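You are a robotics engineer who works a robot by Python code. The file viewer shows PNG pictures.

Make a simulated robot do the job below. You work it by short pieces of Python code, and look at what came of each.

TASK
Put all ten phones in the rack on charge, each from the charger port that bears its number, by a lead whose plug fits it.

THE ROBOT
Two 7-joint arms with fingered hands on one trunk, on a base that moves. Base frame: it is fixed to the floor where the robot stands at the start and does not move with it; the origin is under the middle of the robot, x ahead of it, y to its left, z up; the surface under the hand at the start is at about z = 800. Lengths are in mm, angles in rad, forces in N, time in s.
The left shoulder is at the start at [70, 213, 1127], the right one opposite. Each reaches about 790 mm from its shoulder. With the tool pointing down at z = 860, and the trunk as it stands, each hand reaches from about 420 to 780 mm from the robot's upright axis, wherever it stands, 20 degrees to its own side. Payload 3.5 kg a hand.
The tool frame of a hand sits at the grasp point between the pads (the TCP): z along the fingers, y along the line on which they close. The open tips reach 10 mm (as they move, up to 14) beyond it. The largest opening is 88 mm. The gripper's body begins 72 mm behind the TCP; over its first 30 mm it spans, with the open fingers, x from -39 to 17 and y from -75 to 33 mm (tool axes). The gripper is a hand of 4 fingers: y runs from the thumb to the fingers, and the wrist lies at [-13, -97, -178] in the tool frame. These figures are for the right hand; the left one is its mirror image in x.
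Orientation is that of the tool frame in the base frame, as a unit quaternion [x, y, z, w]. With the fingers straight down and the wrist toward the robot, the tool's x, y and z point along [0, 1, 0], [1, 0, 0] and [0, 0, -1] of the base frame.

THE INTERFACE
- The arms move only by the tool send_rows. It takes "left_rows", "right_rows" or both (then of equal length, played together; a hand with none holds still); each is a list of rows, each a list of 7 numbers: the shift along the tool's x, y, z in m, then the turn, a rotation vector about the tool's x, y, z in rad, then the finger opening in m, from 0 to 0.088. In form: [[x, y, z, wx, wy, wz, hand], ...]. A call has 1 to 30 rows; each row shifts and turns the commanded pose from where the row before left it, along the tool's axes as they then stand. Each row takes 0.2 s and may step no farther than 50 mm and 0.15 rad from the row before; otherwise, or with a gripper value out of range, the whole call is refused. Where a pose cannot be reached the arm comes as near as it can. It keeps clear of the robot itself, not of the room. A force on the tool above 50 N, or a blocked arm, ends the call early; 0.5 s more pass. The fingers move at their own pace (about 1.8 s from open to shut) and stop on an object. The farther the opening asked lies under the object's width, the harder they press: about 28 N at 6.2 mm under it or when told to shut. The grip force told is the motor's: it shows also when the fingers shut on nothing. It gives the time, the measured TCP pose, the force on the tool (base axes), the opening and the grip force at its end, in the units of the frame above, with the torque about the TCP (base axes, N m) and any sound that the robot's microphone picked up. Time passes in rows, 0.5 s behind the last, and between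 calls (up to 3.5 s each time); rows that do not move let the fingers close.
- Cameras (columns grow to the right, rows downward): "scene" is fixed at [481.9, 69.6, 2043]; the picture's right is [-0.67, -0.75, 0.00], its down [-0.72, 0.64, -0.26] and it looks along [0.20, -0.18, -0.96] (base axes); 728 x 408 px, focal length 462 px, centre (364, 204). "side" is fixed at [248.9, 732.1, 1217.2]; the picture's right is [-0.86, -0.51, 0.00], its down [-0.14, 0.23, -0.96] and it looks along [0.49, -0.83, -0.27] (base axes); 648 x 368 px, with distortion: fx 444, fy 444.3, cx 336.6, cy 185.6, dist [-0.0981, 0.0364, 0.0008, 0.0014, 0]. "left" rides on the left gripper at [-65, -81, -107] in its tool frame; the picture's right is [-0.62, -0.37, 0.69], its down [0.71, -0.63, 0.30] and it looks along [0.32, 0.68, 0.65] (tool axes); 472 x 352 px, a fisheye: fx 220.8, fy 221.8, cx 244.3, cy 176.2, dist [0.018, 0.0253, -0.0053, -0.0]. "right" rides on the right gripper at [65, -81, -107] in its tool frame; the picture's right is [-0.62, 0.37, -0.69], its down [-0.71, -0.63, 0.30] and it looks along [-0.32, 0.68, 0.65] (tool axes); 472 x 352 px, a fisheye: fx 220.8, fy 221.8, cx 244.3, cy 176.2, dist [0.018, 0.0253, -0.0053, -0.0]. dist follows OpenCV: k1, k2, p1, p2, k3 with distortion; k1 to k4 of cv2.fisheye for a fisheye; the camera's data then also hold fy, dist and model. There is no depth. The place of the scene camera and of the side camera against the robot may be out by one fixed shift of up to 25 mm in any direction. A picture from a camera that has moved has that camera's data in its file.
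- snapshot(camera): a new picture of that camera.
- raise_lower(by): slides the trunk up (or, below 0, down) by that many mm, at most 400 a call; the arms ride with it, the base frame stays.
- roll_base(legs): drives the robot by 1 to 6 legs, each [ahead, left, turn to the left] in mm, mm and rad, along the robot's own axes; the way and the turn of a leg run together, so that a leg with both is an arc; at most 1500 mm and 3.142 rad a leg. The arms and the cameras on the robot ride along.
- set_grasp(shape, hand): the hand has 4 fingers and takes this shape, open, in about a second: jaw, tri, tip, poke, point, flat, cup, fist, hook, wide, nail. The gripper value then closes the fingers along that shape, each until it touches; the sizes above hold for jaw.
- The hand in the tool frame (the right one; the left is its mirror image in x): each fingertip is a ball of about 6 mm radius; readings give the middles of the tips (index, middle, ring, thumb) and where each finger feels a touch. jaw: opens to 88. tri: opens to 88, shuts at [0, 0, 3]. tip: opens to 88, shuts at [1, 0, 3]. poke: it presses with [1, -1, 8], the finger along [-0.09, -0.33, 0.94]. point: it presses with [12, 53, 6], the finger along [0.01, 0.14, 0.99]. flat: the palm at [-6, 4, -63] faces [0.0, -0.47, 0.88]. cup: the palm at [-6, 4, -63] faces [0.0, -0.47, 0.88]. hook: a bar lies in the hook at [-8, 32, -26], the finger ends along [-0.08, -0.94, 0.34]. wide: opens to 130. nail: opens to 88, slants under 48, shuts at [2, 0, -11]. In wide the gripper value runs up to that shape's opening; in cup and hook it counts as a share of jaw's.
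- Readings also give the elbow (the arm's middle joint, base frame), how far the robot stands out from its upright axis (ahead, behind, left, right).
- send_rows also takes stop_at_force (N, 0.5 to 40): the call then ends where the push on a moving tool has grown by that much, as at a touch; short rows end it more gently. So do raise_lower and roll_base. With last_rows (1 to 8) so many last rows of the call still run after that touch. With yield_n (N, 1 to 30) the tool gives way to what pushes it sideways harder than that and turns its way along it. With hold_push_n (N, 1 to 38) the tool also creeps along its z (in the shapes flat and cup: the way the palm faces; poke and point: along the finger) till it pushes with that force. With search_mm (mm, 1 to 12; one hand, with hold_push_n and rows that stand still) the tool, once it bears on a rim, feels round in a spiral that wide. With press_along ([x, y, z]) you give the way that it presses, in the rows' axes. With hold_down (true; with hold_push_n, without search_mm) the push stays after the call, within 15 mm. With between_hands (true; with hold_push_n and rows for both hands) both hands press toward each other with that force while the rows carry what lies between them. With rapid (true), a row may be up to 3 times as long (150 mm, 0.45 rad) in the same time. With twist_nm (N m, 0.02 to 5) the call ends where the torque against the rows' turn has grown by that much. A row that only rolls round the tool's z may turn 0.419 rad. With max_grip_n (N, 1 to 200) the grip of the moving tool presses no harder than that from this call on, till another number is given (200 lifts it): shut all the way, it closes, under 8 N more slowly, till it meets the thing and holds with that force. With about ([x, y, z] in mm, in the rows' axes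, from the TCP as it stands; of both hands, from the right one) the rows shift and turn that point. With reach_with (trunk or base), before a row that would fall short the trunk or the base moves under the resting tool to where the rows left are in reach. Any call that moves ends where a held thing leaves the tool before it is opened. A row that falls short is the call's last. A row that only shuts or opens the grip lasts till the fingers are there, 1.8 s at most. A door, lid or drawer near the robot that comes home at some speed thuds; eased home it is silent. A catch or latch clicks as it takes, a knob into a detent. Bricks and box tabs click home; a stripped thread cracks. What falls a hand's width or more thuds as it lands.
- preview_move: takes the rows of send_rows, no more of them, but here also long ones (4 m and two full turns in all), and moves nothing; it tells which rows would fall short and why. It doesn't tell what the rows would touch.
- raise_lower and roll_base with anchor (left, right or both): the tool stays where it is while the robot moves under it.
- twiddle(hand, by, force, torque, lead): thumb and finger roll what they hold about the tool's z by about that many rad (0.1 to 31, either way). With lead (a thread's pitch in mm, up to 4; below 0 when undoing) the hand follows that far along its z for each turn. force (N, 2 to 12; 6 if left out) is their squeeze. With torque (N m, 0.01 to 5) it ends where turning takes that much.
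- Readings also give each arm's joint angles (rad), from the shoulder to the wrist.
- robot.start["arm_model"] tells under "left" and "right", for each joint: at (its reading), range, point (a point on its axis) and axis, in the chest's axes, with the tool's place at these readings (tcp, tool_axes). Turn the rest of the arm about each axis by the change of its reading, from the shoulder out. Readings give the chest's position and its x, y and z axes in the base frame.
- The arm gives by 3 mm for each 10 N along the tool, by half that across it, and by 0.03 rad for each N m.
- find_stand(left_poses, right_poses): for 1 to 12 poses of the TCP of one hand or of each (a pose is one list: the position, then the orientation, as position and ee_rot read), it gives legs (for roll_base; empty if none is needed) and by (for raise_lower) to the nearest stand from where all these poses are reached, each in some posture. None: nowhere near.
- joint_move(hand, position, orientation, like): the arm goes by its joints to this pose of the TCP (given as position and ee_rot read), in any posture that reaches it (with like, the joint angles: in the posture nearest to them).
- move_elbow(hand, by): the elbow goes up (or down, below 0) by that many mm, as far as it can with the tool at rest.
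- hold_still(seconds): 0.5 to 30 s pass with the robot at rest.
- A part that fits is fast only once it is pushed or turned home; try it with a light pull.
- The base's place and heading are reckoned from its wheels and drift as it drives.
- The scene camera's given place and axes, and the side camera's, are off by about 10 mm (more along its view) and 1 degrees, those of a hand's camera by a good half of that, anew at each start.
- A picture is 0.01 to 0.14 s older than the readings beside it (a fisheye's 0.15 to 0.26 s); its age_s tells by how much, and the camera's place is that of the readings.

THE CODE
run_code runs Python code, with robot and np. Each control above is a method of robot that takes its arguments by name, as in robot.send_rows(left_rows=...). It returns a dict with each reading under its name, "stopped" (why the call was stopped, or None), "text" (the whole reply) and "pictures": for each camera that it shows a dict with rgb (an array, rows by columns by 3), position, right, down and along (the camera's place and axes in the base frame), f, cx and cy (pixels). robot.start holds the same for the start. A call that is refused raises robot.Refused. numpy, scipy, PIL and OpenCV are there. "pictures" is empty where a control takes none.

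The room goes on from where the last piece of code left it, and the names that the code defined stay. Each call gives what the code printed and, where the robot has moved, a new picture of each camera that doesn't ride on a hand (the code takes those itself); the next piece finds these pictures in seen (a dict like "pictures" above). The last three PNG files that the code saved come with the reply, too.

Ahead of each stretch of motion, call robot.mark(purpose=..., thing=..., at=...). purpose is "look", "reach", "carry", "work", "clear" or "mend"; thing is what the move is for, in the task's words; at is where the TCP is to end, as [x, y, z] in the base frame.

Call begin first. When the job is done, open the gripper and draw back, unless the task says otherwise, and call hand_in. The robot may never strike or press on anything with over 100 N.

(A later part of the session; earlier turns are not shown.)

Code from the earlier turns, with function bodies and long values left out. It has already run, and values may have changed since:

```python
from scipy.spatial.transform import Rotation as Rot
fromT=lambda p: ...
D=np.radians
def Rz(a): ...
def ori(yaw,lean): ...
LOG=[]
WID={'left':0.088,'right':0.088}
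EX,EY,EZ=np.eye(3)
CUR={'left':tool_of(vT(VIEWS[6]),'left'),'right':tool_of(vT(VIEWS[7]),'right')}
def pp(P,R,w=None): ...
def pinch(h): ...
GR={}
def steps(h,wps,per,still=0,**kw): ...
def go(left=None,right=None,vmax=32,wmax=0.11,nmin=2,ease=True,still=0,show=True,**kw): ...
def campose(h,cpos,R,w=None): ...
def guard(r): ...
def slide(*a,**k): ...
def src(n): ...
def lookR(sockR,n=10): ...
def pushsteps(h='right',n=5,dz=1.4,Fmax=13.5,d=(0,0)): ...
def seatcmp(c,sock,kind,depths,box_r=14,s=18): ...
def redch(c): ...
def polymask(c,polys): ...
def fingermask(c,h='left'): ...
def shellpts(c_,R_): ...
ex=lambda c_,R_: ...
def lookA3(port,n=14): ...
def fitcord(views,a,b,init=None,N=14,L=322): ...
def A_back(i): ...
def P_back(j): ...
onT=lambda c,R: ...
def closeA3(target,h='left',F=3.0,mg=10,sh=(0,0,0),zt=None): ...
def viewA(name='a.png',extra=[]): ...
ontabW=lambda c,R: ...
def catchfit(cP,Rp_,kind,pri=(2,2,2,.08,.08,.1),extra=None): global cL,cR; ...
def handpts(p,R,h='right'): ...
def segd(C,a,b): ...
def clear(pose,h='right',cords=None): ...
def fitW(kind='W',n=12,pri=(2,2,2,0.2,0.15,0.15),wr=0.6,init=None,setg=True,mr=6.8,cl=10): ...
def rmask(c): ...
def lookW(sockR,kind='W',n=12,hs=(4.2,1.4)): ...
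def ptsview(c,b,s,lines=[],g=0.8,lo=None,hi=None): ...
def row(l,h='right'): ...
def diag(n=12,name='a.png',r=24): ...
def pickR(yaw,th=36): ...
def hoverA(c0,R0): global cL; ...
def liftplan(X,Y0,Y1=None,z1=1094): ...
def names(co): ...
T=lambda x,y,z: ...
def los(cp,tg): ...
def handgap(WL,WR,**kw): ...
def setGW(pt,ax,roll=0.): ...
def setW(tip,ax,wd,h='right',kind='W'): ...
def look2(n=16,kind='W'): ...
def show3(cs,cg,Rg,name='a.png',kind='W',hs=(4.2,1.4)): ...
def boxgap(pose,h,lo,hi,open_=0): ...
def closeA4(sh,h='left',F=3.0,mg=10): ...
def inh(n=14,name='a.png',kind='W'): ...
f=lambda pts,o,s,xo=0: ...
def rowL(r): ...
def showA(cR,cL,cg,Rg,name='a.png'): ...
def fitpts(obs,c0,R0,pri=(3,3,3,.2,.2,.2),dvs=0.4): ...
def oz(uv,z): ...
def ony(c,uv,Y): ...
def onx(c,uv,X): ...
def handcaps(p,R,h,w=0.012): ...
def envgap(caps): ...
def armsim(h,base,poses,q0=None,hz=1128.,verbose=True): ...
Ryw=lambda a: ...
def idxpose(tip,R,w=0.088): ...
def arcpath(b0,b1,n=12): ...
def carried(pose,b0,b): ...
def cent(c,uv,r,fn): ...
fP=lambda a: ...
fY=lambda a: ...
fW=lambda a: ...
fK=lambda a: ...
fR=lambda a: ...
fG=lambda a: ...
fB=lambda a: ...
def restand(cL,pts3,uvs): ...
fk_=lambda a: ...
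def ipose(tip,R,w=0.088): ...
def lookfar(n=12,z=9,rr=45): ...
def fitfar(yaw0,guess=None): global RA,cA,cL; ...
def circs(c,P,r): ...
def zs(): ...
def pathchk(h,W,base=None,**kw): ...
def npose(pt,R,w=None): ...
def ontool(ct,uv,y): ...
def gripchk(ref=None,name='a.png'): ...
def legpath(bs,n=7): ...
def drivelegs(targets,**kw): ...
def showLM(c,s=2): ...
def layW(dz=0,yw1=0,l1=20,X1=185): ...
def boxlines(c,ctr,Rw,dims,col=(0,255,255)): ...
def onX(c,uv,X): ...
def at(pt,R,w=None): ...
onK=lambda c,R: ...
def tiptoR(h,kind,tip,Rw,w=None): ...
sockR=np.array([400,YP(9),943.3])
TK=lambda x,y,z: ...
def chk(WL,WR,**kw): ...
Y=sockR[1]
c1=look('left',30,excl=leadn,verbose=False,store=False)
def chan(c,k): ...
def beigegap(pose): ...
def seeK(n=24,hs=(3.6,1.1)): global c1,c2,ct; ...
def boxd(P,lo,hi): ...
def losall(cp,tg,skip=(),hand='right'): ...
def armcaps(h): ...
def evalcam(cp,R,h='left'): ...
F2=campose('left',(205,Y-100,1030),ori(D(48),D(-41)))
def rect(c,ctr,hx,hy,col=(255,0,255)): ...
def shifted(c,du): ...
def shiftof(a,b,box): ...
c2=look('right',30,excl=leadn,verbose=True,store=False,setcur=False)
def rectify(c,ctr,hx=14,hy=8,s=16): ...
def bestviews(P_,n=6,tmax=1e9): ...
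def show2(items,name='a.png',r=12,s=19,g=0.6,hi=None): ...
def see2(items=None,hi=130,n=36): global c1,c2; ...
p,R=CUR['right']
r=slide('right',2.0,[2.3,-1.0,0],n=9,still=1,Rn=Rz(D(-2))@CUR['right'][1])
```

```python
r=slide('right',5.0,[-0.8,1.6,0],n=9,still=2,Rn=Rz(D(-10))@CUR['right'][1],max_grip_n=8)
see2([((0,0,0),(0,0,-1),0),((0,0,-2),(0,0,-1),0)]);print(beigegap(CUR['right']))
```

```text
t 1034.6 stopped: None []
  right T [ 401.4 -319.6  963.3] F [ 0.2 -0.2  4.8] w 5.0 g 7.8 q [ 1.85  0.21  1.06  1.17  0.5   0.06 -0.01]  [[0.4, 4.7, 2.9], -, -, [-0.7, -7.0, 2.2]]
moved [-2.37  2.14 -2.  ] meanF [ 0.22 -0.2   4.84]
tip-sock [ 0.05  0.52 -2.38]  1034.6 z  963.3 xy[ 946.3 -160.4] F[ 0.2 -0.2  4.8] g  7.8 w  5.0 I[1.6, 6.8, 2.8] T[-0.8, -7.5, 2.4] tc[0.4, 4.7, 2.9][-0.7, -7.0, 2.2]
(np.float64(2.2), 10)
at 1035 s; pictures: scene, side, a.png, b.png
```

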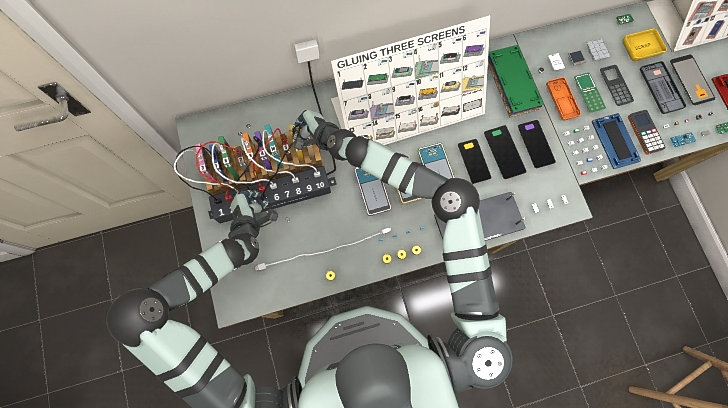

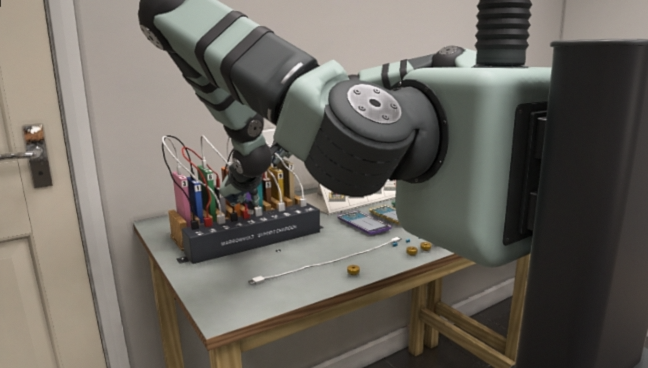

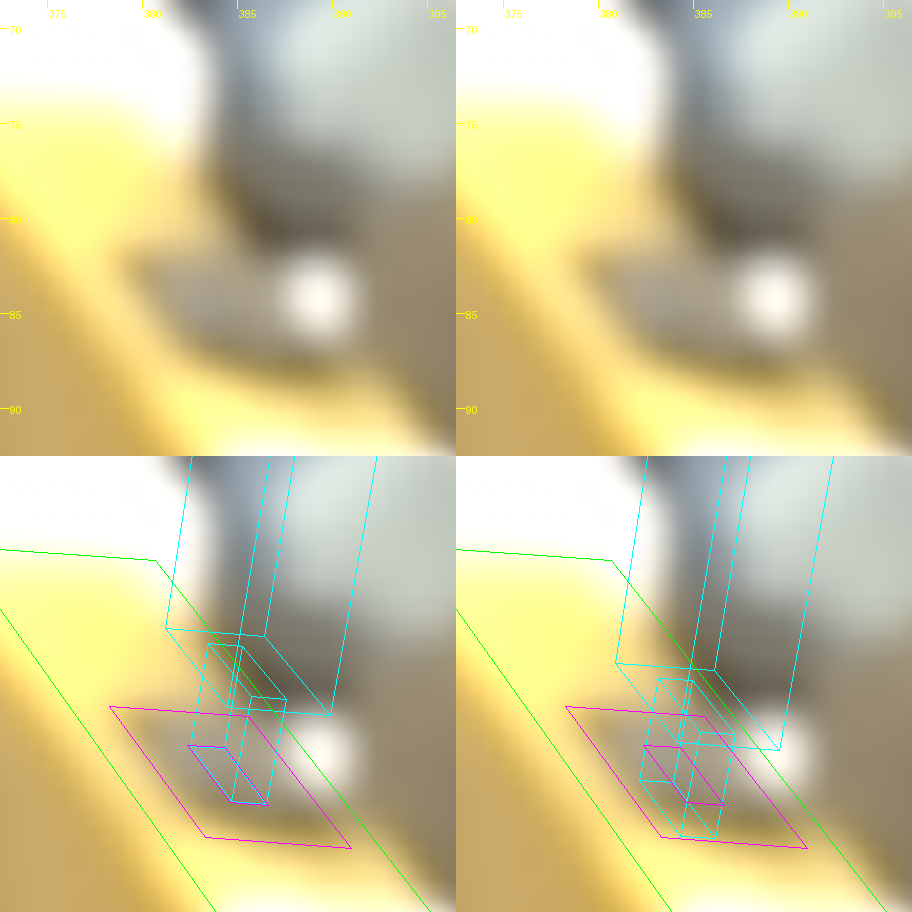

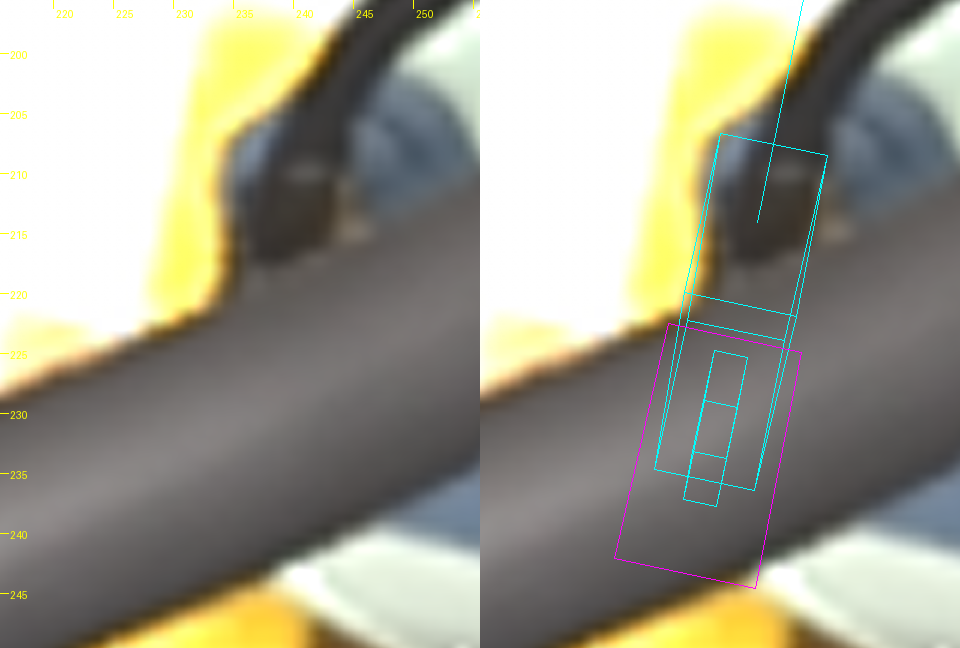

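```python
p,R=CUR['right'];Rn=Rz(D(5))@R
E=pp(pinch('right')+[0,0,6.8],Rn)
r=steps('right',[E],[4],still=1,max_grip_n=6);guard(r)
F1b=campose('left',[196,Y,1040],ori(D(45),D(-38)));print(evalcam([196,Y,1040],F1b[1]))
robot.mark(purpose='look',thing='small plug over the socket of phone 9',at=fromT(F1b[0]).tolist())
guard(go(left=[F1b]))
see2([((0,0,3),(0,0,-1),0)],hi=200);c1f=c1;c2f=c2
```

```text
t 1036.0 stopped None [] cmd [0.22 0.03 6.8 ] read [-0.21 -0.68  4.7 ] F [-0.32  0.17 -0.2 ] g 6.1 right_touch: [[0.6, 4.6, 3.4], -, -, [-0.7, -6.8, 2.4]]
{'pinch': array([ 267., -273.,  913.]), 'tip': array([ 264., -270.,  891.]), 'gap': 91, 'uv': array([344.,  91.]), 'cords': {}, 'err': np.float64(0.0), 'mg': np.float64(0.51), 'los': [10.5, 5.4]}
t 1037.4 stopped: None []
  left T [ 267.5 -269.1  918.4] F [-0.8 -0.8 -0.3] w 7.4 g 6.1 q [2.16 0.1  0.74 1.97 0.93 0.56 1.23]  [[-0.4, 7.7, 4.1], -, -, [1.5, -8.1, 2.9]]
tip-sock [ 0.06 -0.73  2.76]  1037.4 z  967.9 xy[ 945.4 -160.9] F[ 0.   0.6 -0.4] g  5.7 w  3.7 I[1.2, 5.9, 3.0] T[-2.0, -8.4, 1.7] tc[0.0, 4.1, 3.1][-0.7, -7.5, 3.0]
at 1037 s; pictures: scene, side, a.png, b.png
```

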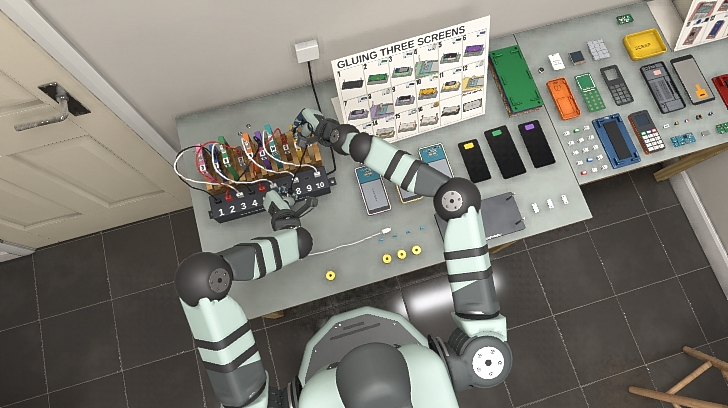

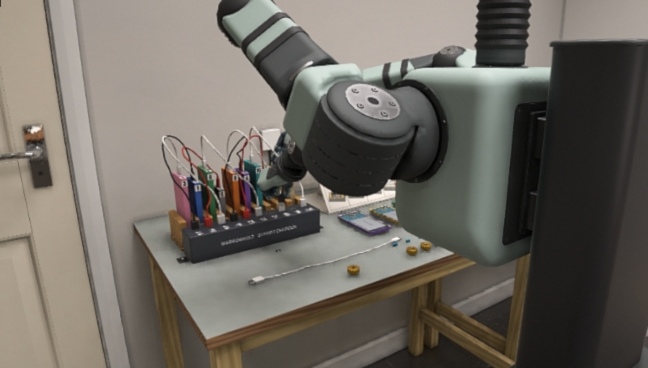

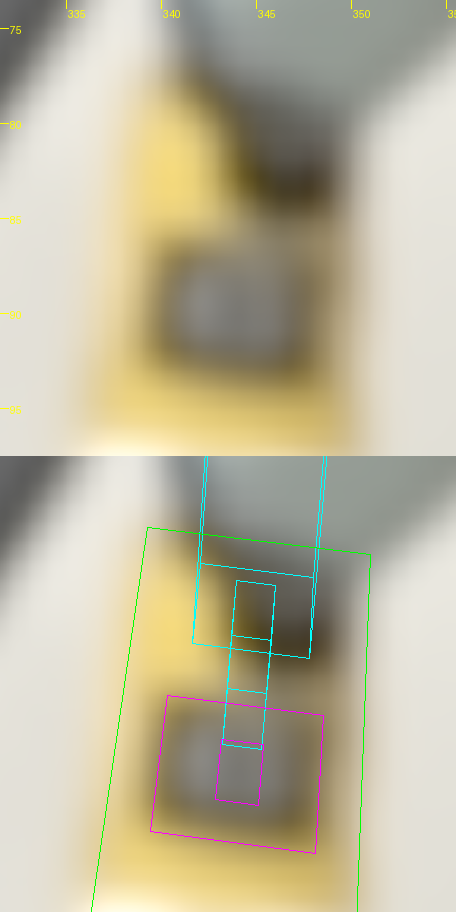

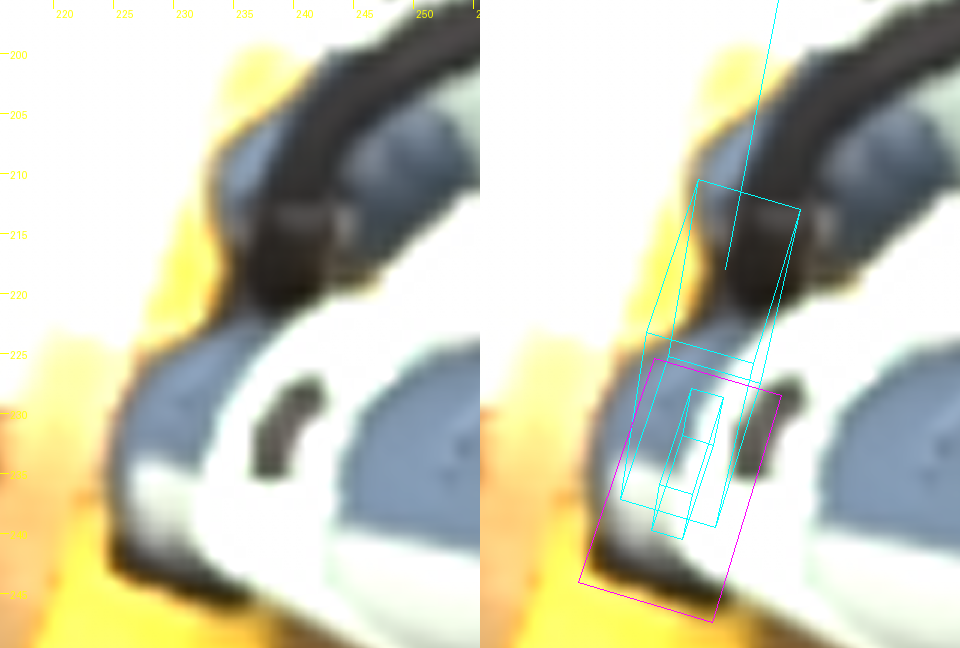

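```python
guard(go(left=[F2]))
see2([((0,-1.5,3),(0,0.04,-1),0),((0,-1.5,3),(0,0.04,-1),10)],hi=200);c1d=c1;c2d=c2
```

```text
t 1039.6 stopped: None []
  left T [ 280.7 -369.4  908.4] F [ 0.2  0.2 -0.6] w 7.4 g 7.1 q [ 2.05 -0.22  0.85  1.66  1.09  0.46  1.4 ]  [[-1.7, 7.3, 3.1], -, -, [0.6, -7.6, 3.1]]
tip-sock [ 0.22 -0.78  2.26]  1039.6 z  968.1 xy[ 945.8 -162. ] F[-0.9  0.3 -0.3] g  6.1 w  3.7 I[1.2, 5.9, 3.0] T[-2.0, -8.4, 1.7] tc[0.0, 4.3, 2.8][-0.7, -6.9, 2.9]
at 1040 s; pictures: scene, side, a.png, b.png
```

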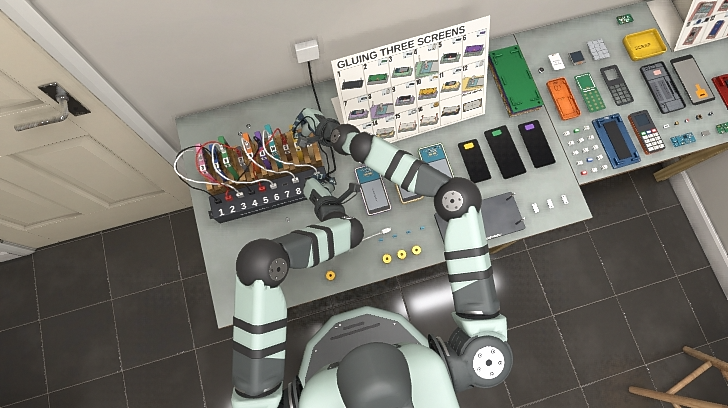

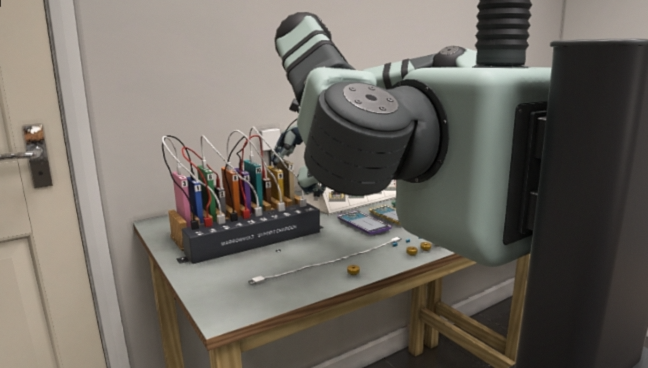

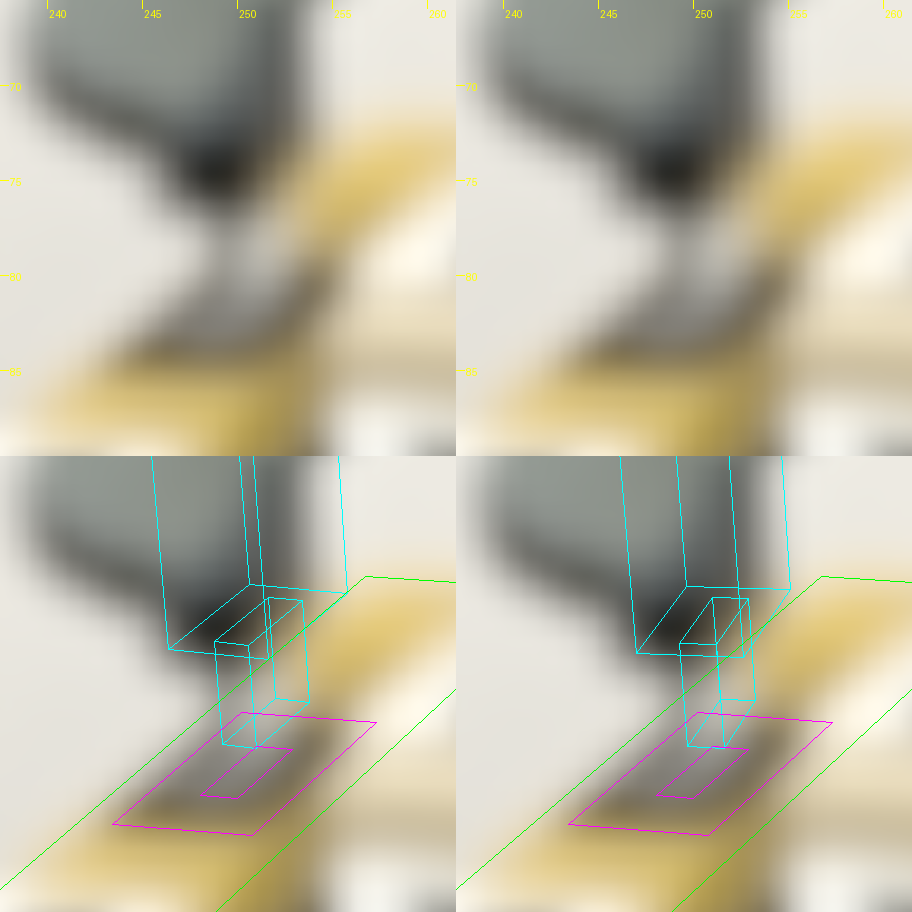

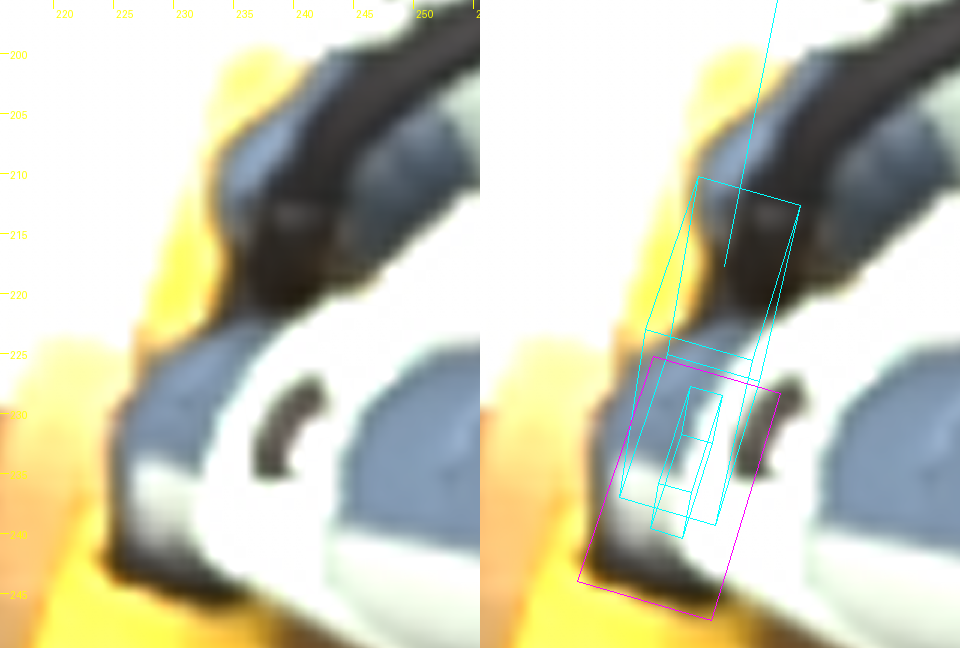

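```python
setW(sockR+[-0.4,-1.5,2.1],(0,0,-1),Rz(D(8))@EX,'right','K');print(GR['right'][0],GR['right'][1].round(2))
E=TK(400,Y,943.3+1.3);print(beigegap(E),clear(E))
robot.mark(purpose='work',thing='small plug of the black lead into phone 9',at=fromT(E[0]).tolist())
r=steps('right',[E],[4],still=1);guard(r)
see2([((0,0,1.3),(0.05,0.04,-1),0)],hi=200)
```

```text
[-2.28 -2.37  4.66] [[ 0.75  0.23 -0.63]
 [-0.28  0.96  0.02]
 [ 0.61  0.16  0.78]]
(np.float64(5.9), 10) {}
t 1041.3 stopped None [] cmd [ 0.17  1.2  -0.8 ] read [-0.11  1.07 -0.4 ] F [-0.49  0.08 -0.1 ] g 6.2 right_touch: [[0.1, 3.8, 2.9], -, -, [-2.3, -6.5, 3.1]]
tip-sock [-0.46  0.07  1.54]  1041.3 z  967.7 xy[ 946.2 -161. ] F[-0.5  0.1 -0.1] g  6.2 w  3.7 I[1.2, 5.9, 3.0] T[-2.0, -8.4, 1.7] tc[0.1, 3.8, 2.9][-2.3, -6.5, 3.1]
at 1041 s; pictures: scene, side, a.png, b.png
```

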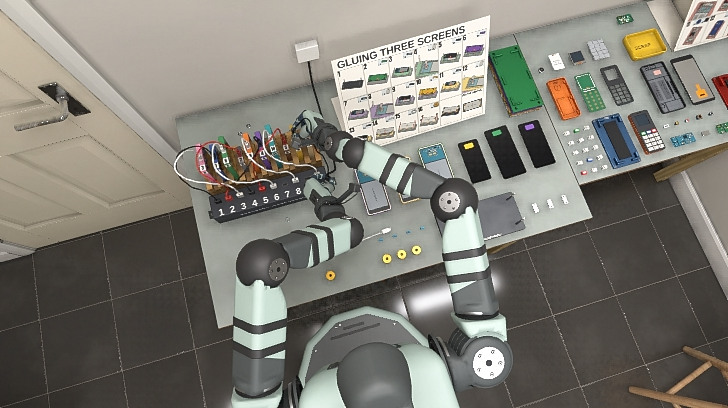

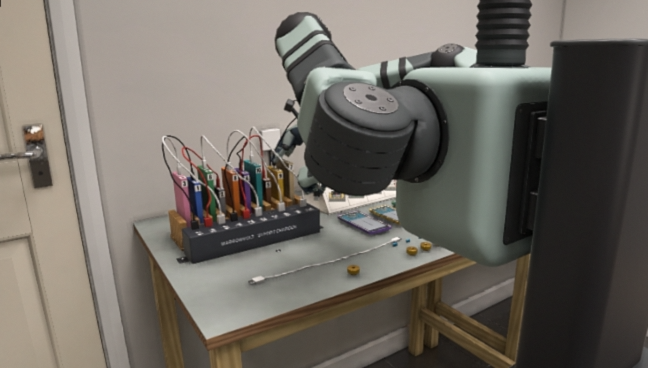

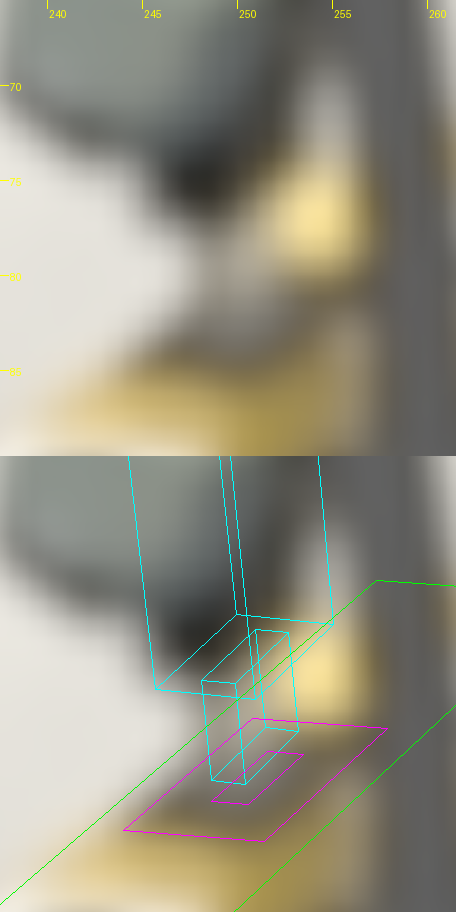

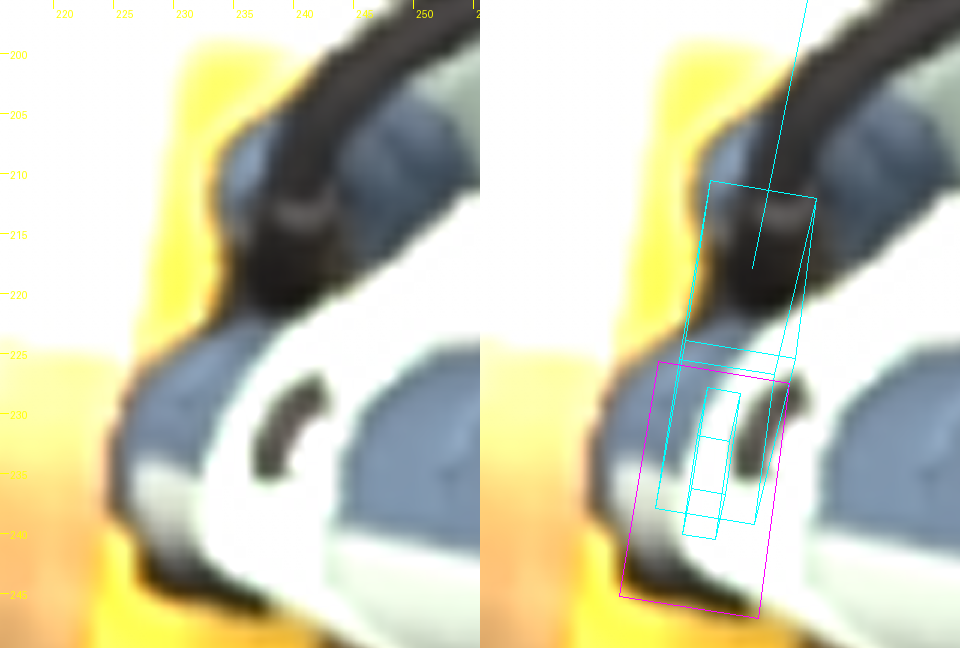

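```python
p,R=CUR['right']
r=steps('right',[(p+[0.3,-0.1,-4.0],R)],[6],stop_at_force=3);guard(r)
r=slide('right',6.5,[0,0,0],n=2,still=4,max_grip_n=8)
see2([((0,0,0),(0,0,-1),0),((0,0,-2.5),(0,0,-1),0)],hi=200);print(beigegap(CUR['right']))
```

```text
t 1042.7 stopped None [] cmd [ 0.3 -0.1 -4. ] read [-0.06  0.54 -4.  ] F [ 0.45 -0.21  2.9 ] g 5.4 right_touch: [[1.3, 3.5, 3.0], -, -, [0.2, -7.4, 2.5]]
t 1044.1 stopped: None []
  right T [ 402.5 -318.9  962.9] F [-0.2  0.2  4.4] w 3.7 g 7.9 q [1.85 0.2  1.06 1.18 0.53 0.11 0.05]  [[0.8, 4.0, 2.8], -, -, [0.1, -7.2, 2.4]]
moved [ 0.97  0.74 -0.8 ] meanF [-0.22  0.19  4.4 ]
tip-sock [ 0.14  1.51 -3.06]  1044.1 z  962.9 xy[ 947.6 -160.3] F[-0.2  0.2  4.4] g  7.9 w  3.7 I[2.6, 5.1, 3.1] T[-0.8, -9.2, 2.2] tc[0.8, 4.0, 2.8][0.1, -7.2, 2.4]
(np.float64(1.1), 10)
at 1044 s; pictures: scene, side, a.png, b.png
```

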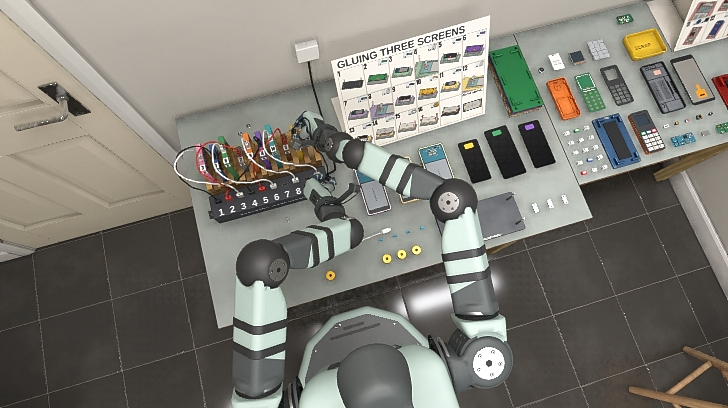

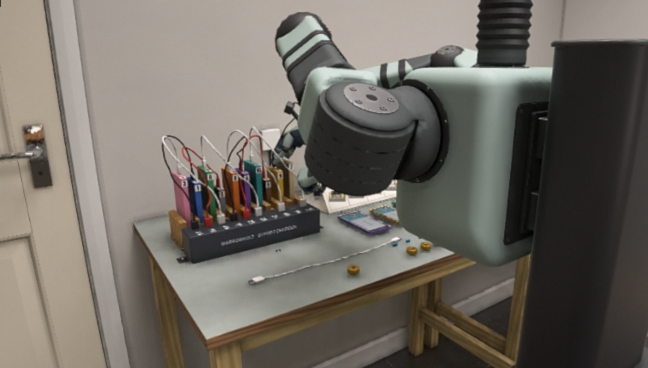

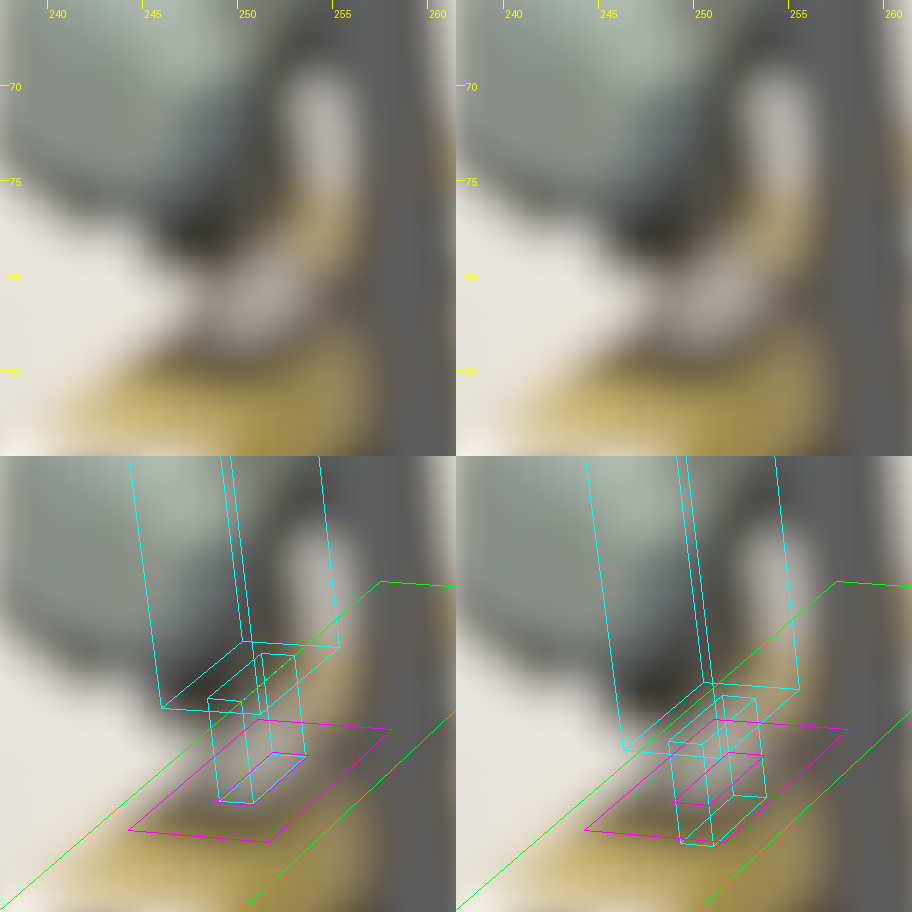

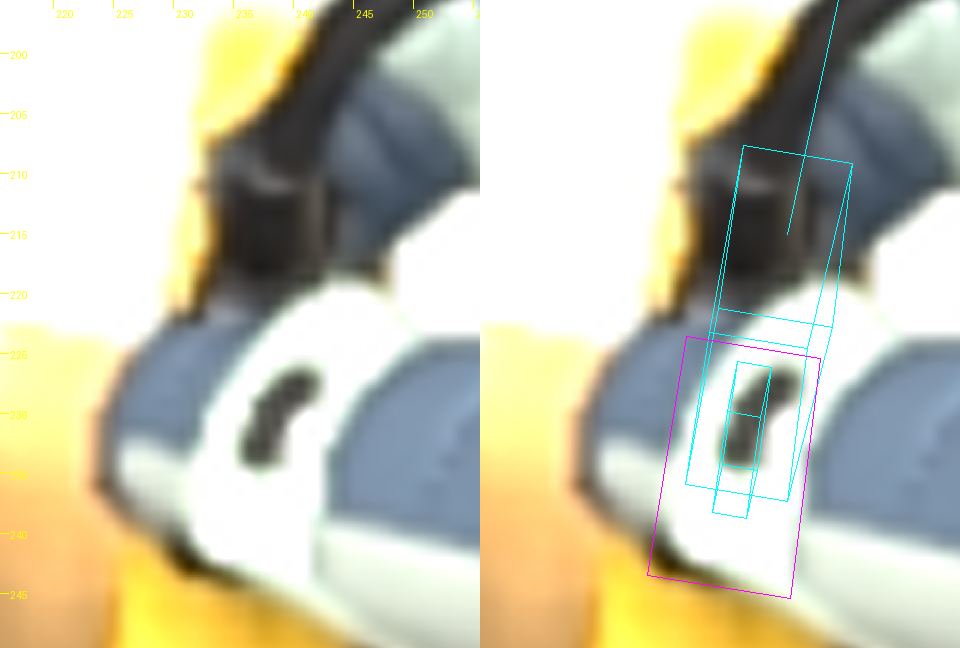

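```python
Rn=CUR['right'][1]@Rot.from_euler('y',D(-12)).as_matrix();print(Rn[:,2])
r=slide('right',6.0,[0.6,-2.4,0],n=8,still=2,Rn=Rn,max_grip_n=8)
see2([((0,0,0),(0,0,-1),0),((0,0,-2.5),(0,0,-1),0)],hi=200);print(beigegap(CUR['right']))
```

```text
[ 0.11  0.44 -0.89]
t 1046.3 stopped: None []
  right T [ 403.9 -320.7  962. ] F [0.1 1.1 5.9] w 4.2 g 8.1 q [ 1.9   0.03  1.    0.99  0.71 -0.03  0.01]  [[0.9, 4.0, 3.1], -, -, [-1.0, -6.6, 1.7]]
moved [ 1.43 -1.85 -0.9 ] meanF [0.08 1.11 5.93]
tip-sock [ 0.45 -4.25 -3.59]  1046.3 z  962.0 xy[ 948.  -162.6] F[0.1 1.1 5.9] g  8.1 w  4.2 I[2.6, 5.1, 3.1] T[-0.8, -9.2, 2.2] tc[0.9, 4.0, 3.1][-1.0, -6.6, 1.7]
(np.float64(7.3), 10)
at 1046 s; pictures: scene, side, a.png, b.png
```

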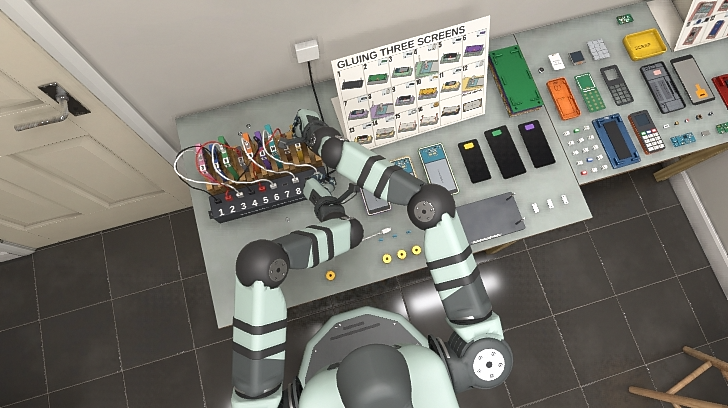

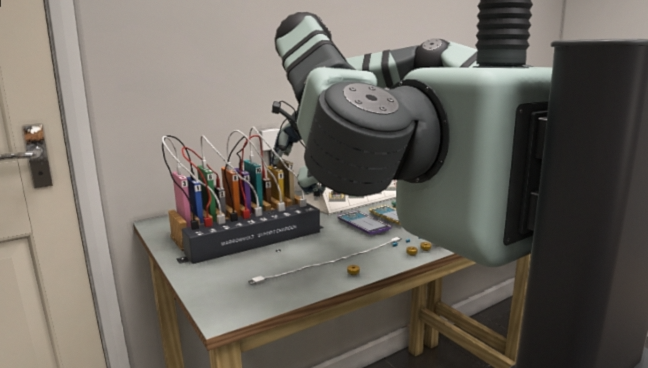

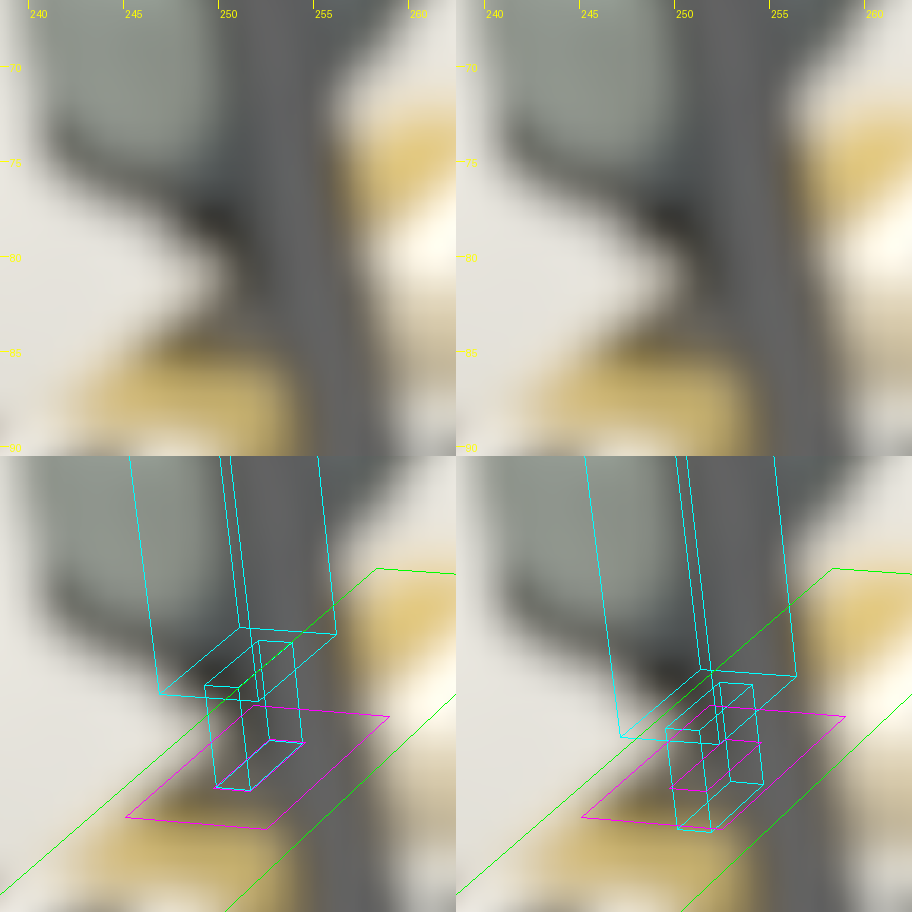

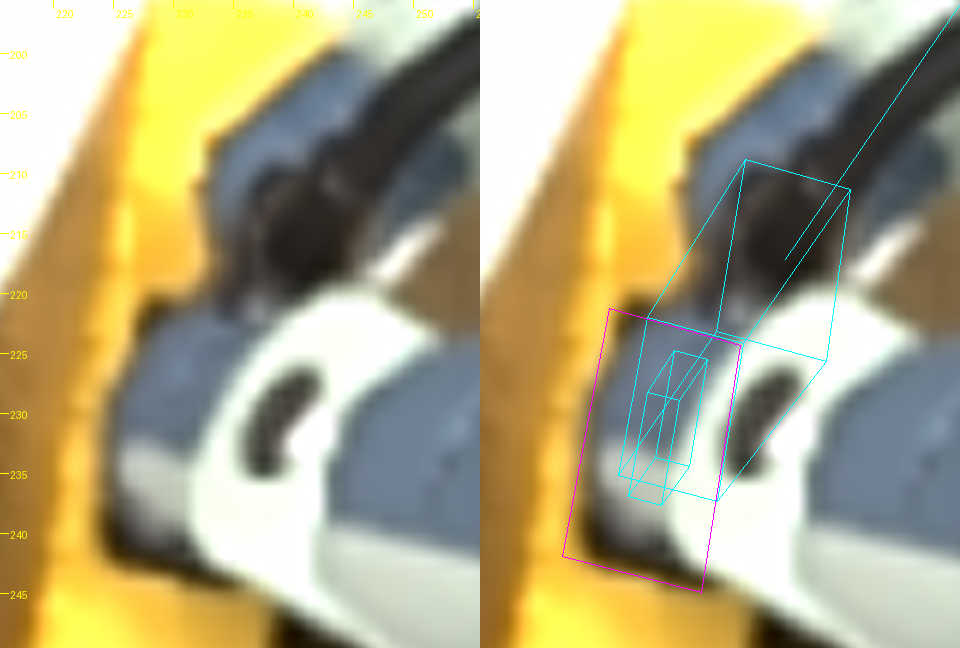

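```python
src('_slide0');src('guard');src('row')
print(GR['right'],CUR['right'],WID)
see2([(np.array([0,0,0.]),(0,0,-1),0)])
for r in LOG[-8:]: print(row(r,'right'))
```

```text
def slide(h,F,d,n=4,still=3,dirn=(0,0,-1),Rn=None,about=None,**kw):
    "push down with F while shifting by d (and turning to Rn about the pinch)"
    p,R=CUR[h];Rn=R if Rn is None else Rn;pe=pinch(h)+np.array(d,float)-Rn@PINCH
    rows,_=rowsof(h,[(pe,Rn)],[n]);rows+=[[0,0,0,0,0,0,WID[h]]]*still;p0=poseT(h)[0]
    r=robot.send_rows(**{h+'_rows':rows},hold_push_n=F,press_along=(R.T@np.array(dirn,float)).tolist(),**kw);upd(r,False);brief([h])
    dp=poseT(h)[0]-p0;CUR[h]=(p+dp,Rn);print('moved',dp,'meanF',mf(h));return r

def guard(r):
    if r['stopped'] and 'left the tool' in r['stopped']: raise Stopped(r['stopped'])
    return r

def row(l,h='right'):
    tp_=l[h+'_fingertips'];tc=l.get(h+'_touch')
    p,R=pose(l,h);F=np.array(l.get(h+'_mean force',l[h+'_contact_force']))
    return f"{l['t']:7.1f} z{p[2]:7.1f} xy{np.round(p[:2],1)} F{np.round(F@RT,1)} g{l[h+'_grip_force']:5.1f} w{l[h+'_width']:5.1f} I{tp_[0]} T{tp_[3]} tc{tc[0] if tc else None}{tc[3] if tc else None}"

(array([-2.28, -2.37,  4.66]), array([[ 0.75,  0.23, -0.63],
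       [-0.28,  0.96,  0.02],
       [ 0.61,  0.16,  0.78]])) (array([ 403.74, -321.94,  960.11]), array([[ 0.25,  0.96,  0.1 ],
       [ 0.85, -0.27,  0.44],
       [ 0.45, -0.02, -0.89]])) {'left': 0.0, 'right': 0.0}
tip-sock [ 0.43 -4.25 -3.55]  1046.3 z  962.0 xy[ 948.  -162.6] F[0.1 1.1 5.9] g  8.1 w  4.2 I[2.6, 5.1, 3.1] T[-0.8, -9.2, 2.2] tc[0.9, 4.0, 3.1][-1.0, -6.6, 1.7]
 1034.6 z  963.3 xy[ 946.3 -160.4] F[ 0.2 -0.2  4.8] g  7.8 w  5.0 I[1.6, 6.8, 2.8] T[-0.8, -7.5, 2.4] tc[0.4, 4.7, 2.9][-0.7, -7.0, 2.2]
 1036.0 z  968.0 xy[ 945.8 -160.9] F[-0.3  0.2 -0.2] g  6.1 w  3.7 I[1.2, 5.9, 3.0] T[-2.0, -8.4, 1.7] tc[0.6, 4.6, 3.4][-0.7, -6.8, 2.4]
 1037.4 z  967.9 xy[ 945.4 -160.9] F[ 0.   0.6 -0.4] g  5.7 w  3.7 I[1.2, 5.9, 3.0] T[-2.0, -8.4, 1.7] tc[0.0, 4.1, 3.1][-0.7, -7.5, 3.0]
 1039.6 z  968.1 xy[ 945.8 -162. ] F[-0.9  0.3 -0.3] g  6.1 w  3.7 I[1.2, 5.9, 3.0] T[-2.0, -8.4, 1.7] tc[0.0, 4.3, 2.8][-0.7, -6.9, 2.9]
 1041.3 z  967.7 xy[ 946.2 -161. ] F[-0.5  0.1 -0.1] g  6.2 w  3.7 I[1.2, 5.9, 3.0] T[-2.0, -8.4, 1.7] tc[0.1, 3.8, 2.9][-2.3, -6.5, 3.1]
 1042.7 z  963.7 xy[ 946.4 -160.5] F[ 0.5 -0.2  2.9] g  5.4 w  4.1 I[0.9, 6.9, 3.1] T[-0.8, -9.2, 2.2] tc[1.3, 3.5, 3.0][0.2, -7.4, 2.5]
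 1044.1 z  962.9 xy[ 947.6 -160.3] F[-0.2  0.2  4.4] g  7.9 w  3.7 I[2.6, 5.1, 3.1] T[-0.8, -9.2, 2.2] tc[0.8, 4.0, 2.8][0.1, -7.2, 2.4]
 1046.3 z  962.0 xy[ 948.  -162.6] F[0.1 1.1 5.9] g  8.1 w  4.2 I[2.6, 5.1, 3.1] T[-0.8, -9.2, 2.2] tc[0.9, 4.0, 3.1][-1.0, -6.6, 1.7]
at 1046 s; pictures: a.png, b.png
```

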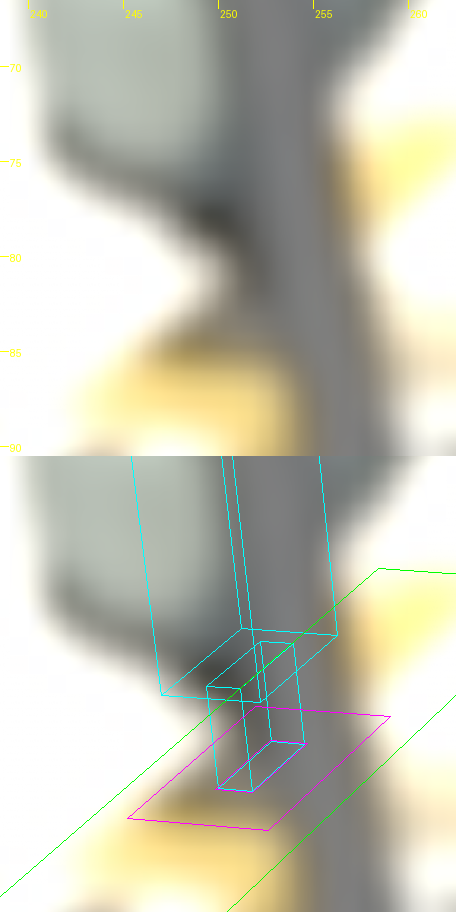

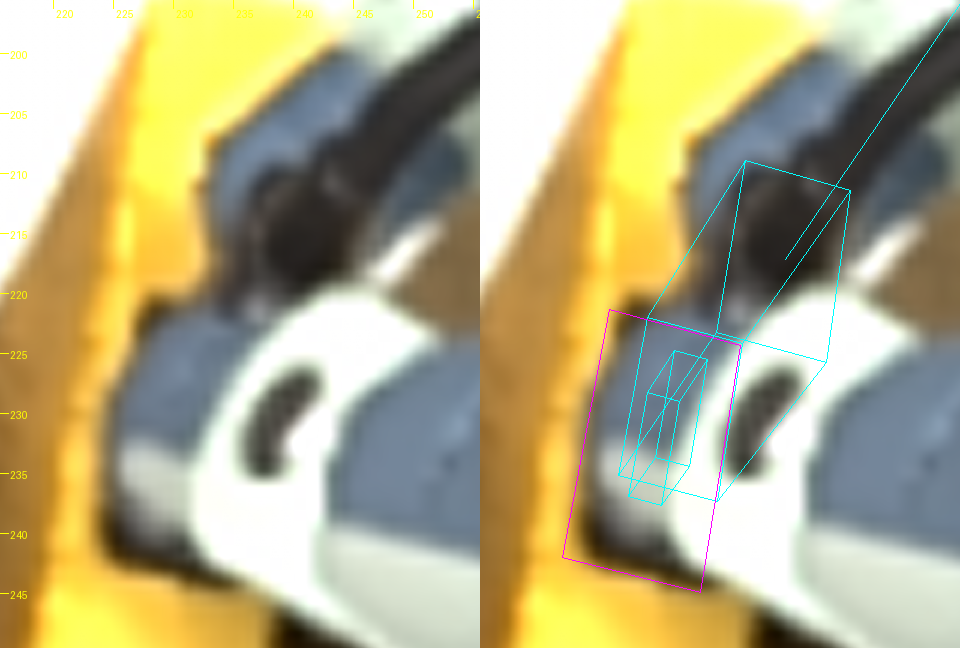

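```python
robot.mark(purpose='work',thing='small plug of the black lead into the socket of phone 9',at=fromT(np.array([403.9,-320.7,957])).tolist())
r=slide('right',10,[0,0,0],n=2,still=6,max_grip_n=14)
print(row(LOG[-1],'right'))
see2([(np.array([0,0,0.]),(0,0,-1),0)])
```

```text
t 1048.1 stopped: None []
  right T [ 403.3 -320.   960.2] F [-0.8  0.8  8.1] w 3.4 g 13.9 q [ 1.9   0.04  1.    1.    0.7  -0.02  0.01]  [[1.2, 2.0, 2.1], -, -, [-2.8, -8.2, 3.2]]
moved [-0.6  0.7 -1.8] meanF [-0.8   0.85  8.11]
 1048.1 z  960.2 xy[ 947.8 -161.7] F[-0.8  0.8  8.1] g 13.9 w  3.4 I[0.6, 3.9, 1.8] T[-3.4, -9.5, 2.8] tc[1.2, 2.0, 2.1][-2.8, -8.2, 3.2]
tip-sock [-0.15 -4.44 -5.27]  1048.1 z  960.2 xy[ 947.8 -161.7] F[-0.8  0.8  8.1] g 13.9 w  3.4 I[0.6, 3.9, 1.8] T[-3.4, -9.5, 2.8] tc[1.2, 2.0, 2.1][-2.8, -8.2, 3.2]
at 1048 s; pictures: scene, side, a.png, b.png
```

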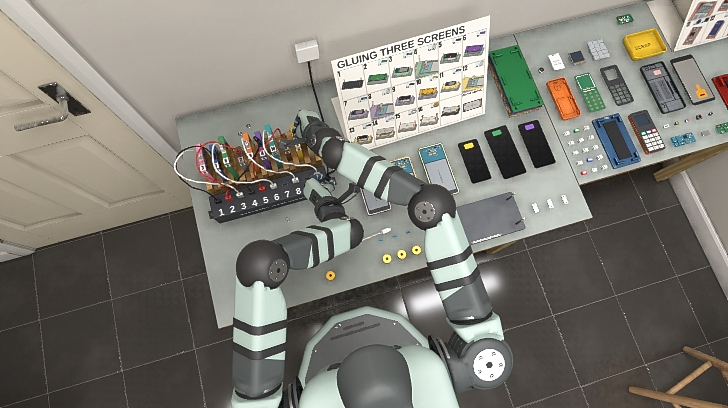

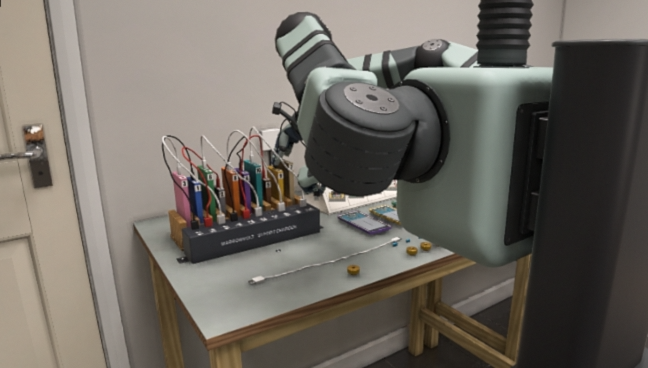

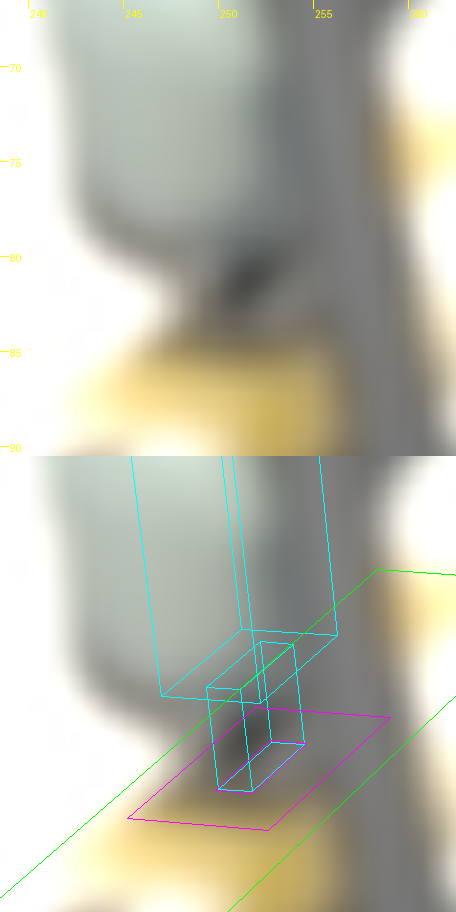

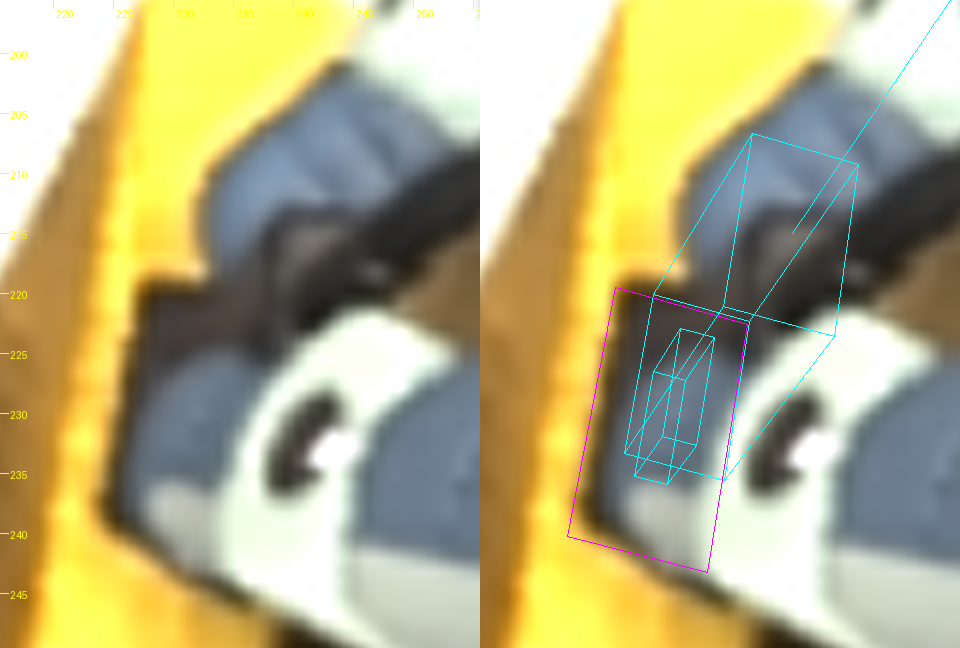

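```python
r=slide('right',14,[0,0,0],n=2,still=8,max_grip_n=17)
print(row(LOG[-1],'right'))
see2([(np.array([0,0,-6.]),(0,0,-1),0)])
```

```text
t 1050.3 stopped: None ['heard: snap']
  right T [ 404.2 -320.9  955.1] F [-0.4  0.6 11.3] w 3.3 g 17.3 q [ 1.89  0.03  0.99  0.99  0.69 -0.02  0.01]  [[1.5, 2.6, 2.5], -, -, [0.1, -8.4, 2.5]]
moved [ 0.91 -0.87 -5.1 ] meanF [-0.37  0.56 11.29]
 1050.3 z  955.1 xy[ 948.2 -162.9] F[-0.4  0.6 11.3] g 17.3 w  3.3 I[1.3, 5.5, 3.5] T[-0.3, -9.1, 2.9] tc[1.5, 2.6, 2.5][0.1, -8.4, 2.5]
tip-sock [ 0.93 -5.09 -9.97]  1050.3 z  955.1 xy[ 948.2 -162.9] F[-0.4  0.6 11.3] g 17.3 w  3.3 I[1.3, 5.5, 3.5] T[-0.3, -9.1, 2.9] tc[1.5, 2.6, 2.5][0.1, -8.4, 2.5]
at 1050 s; pictures: scene, side, a.png, b.png
```

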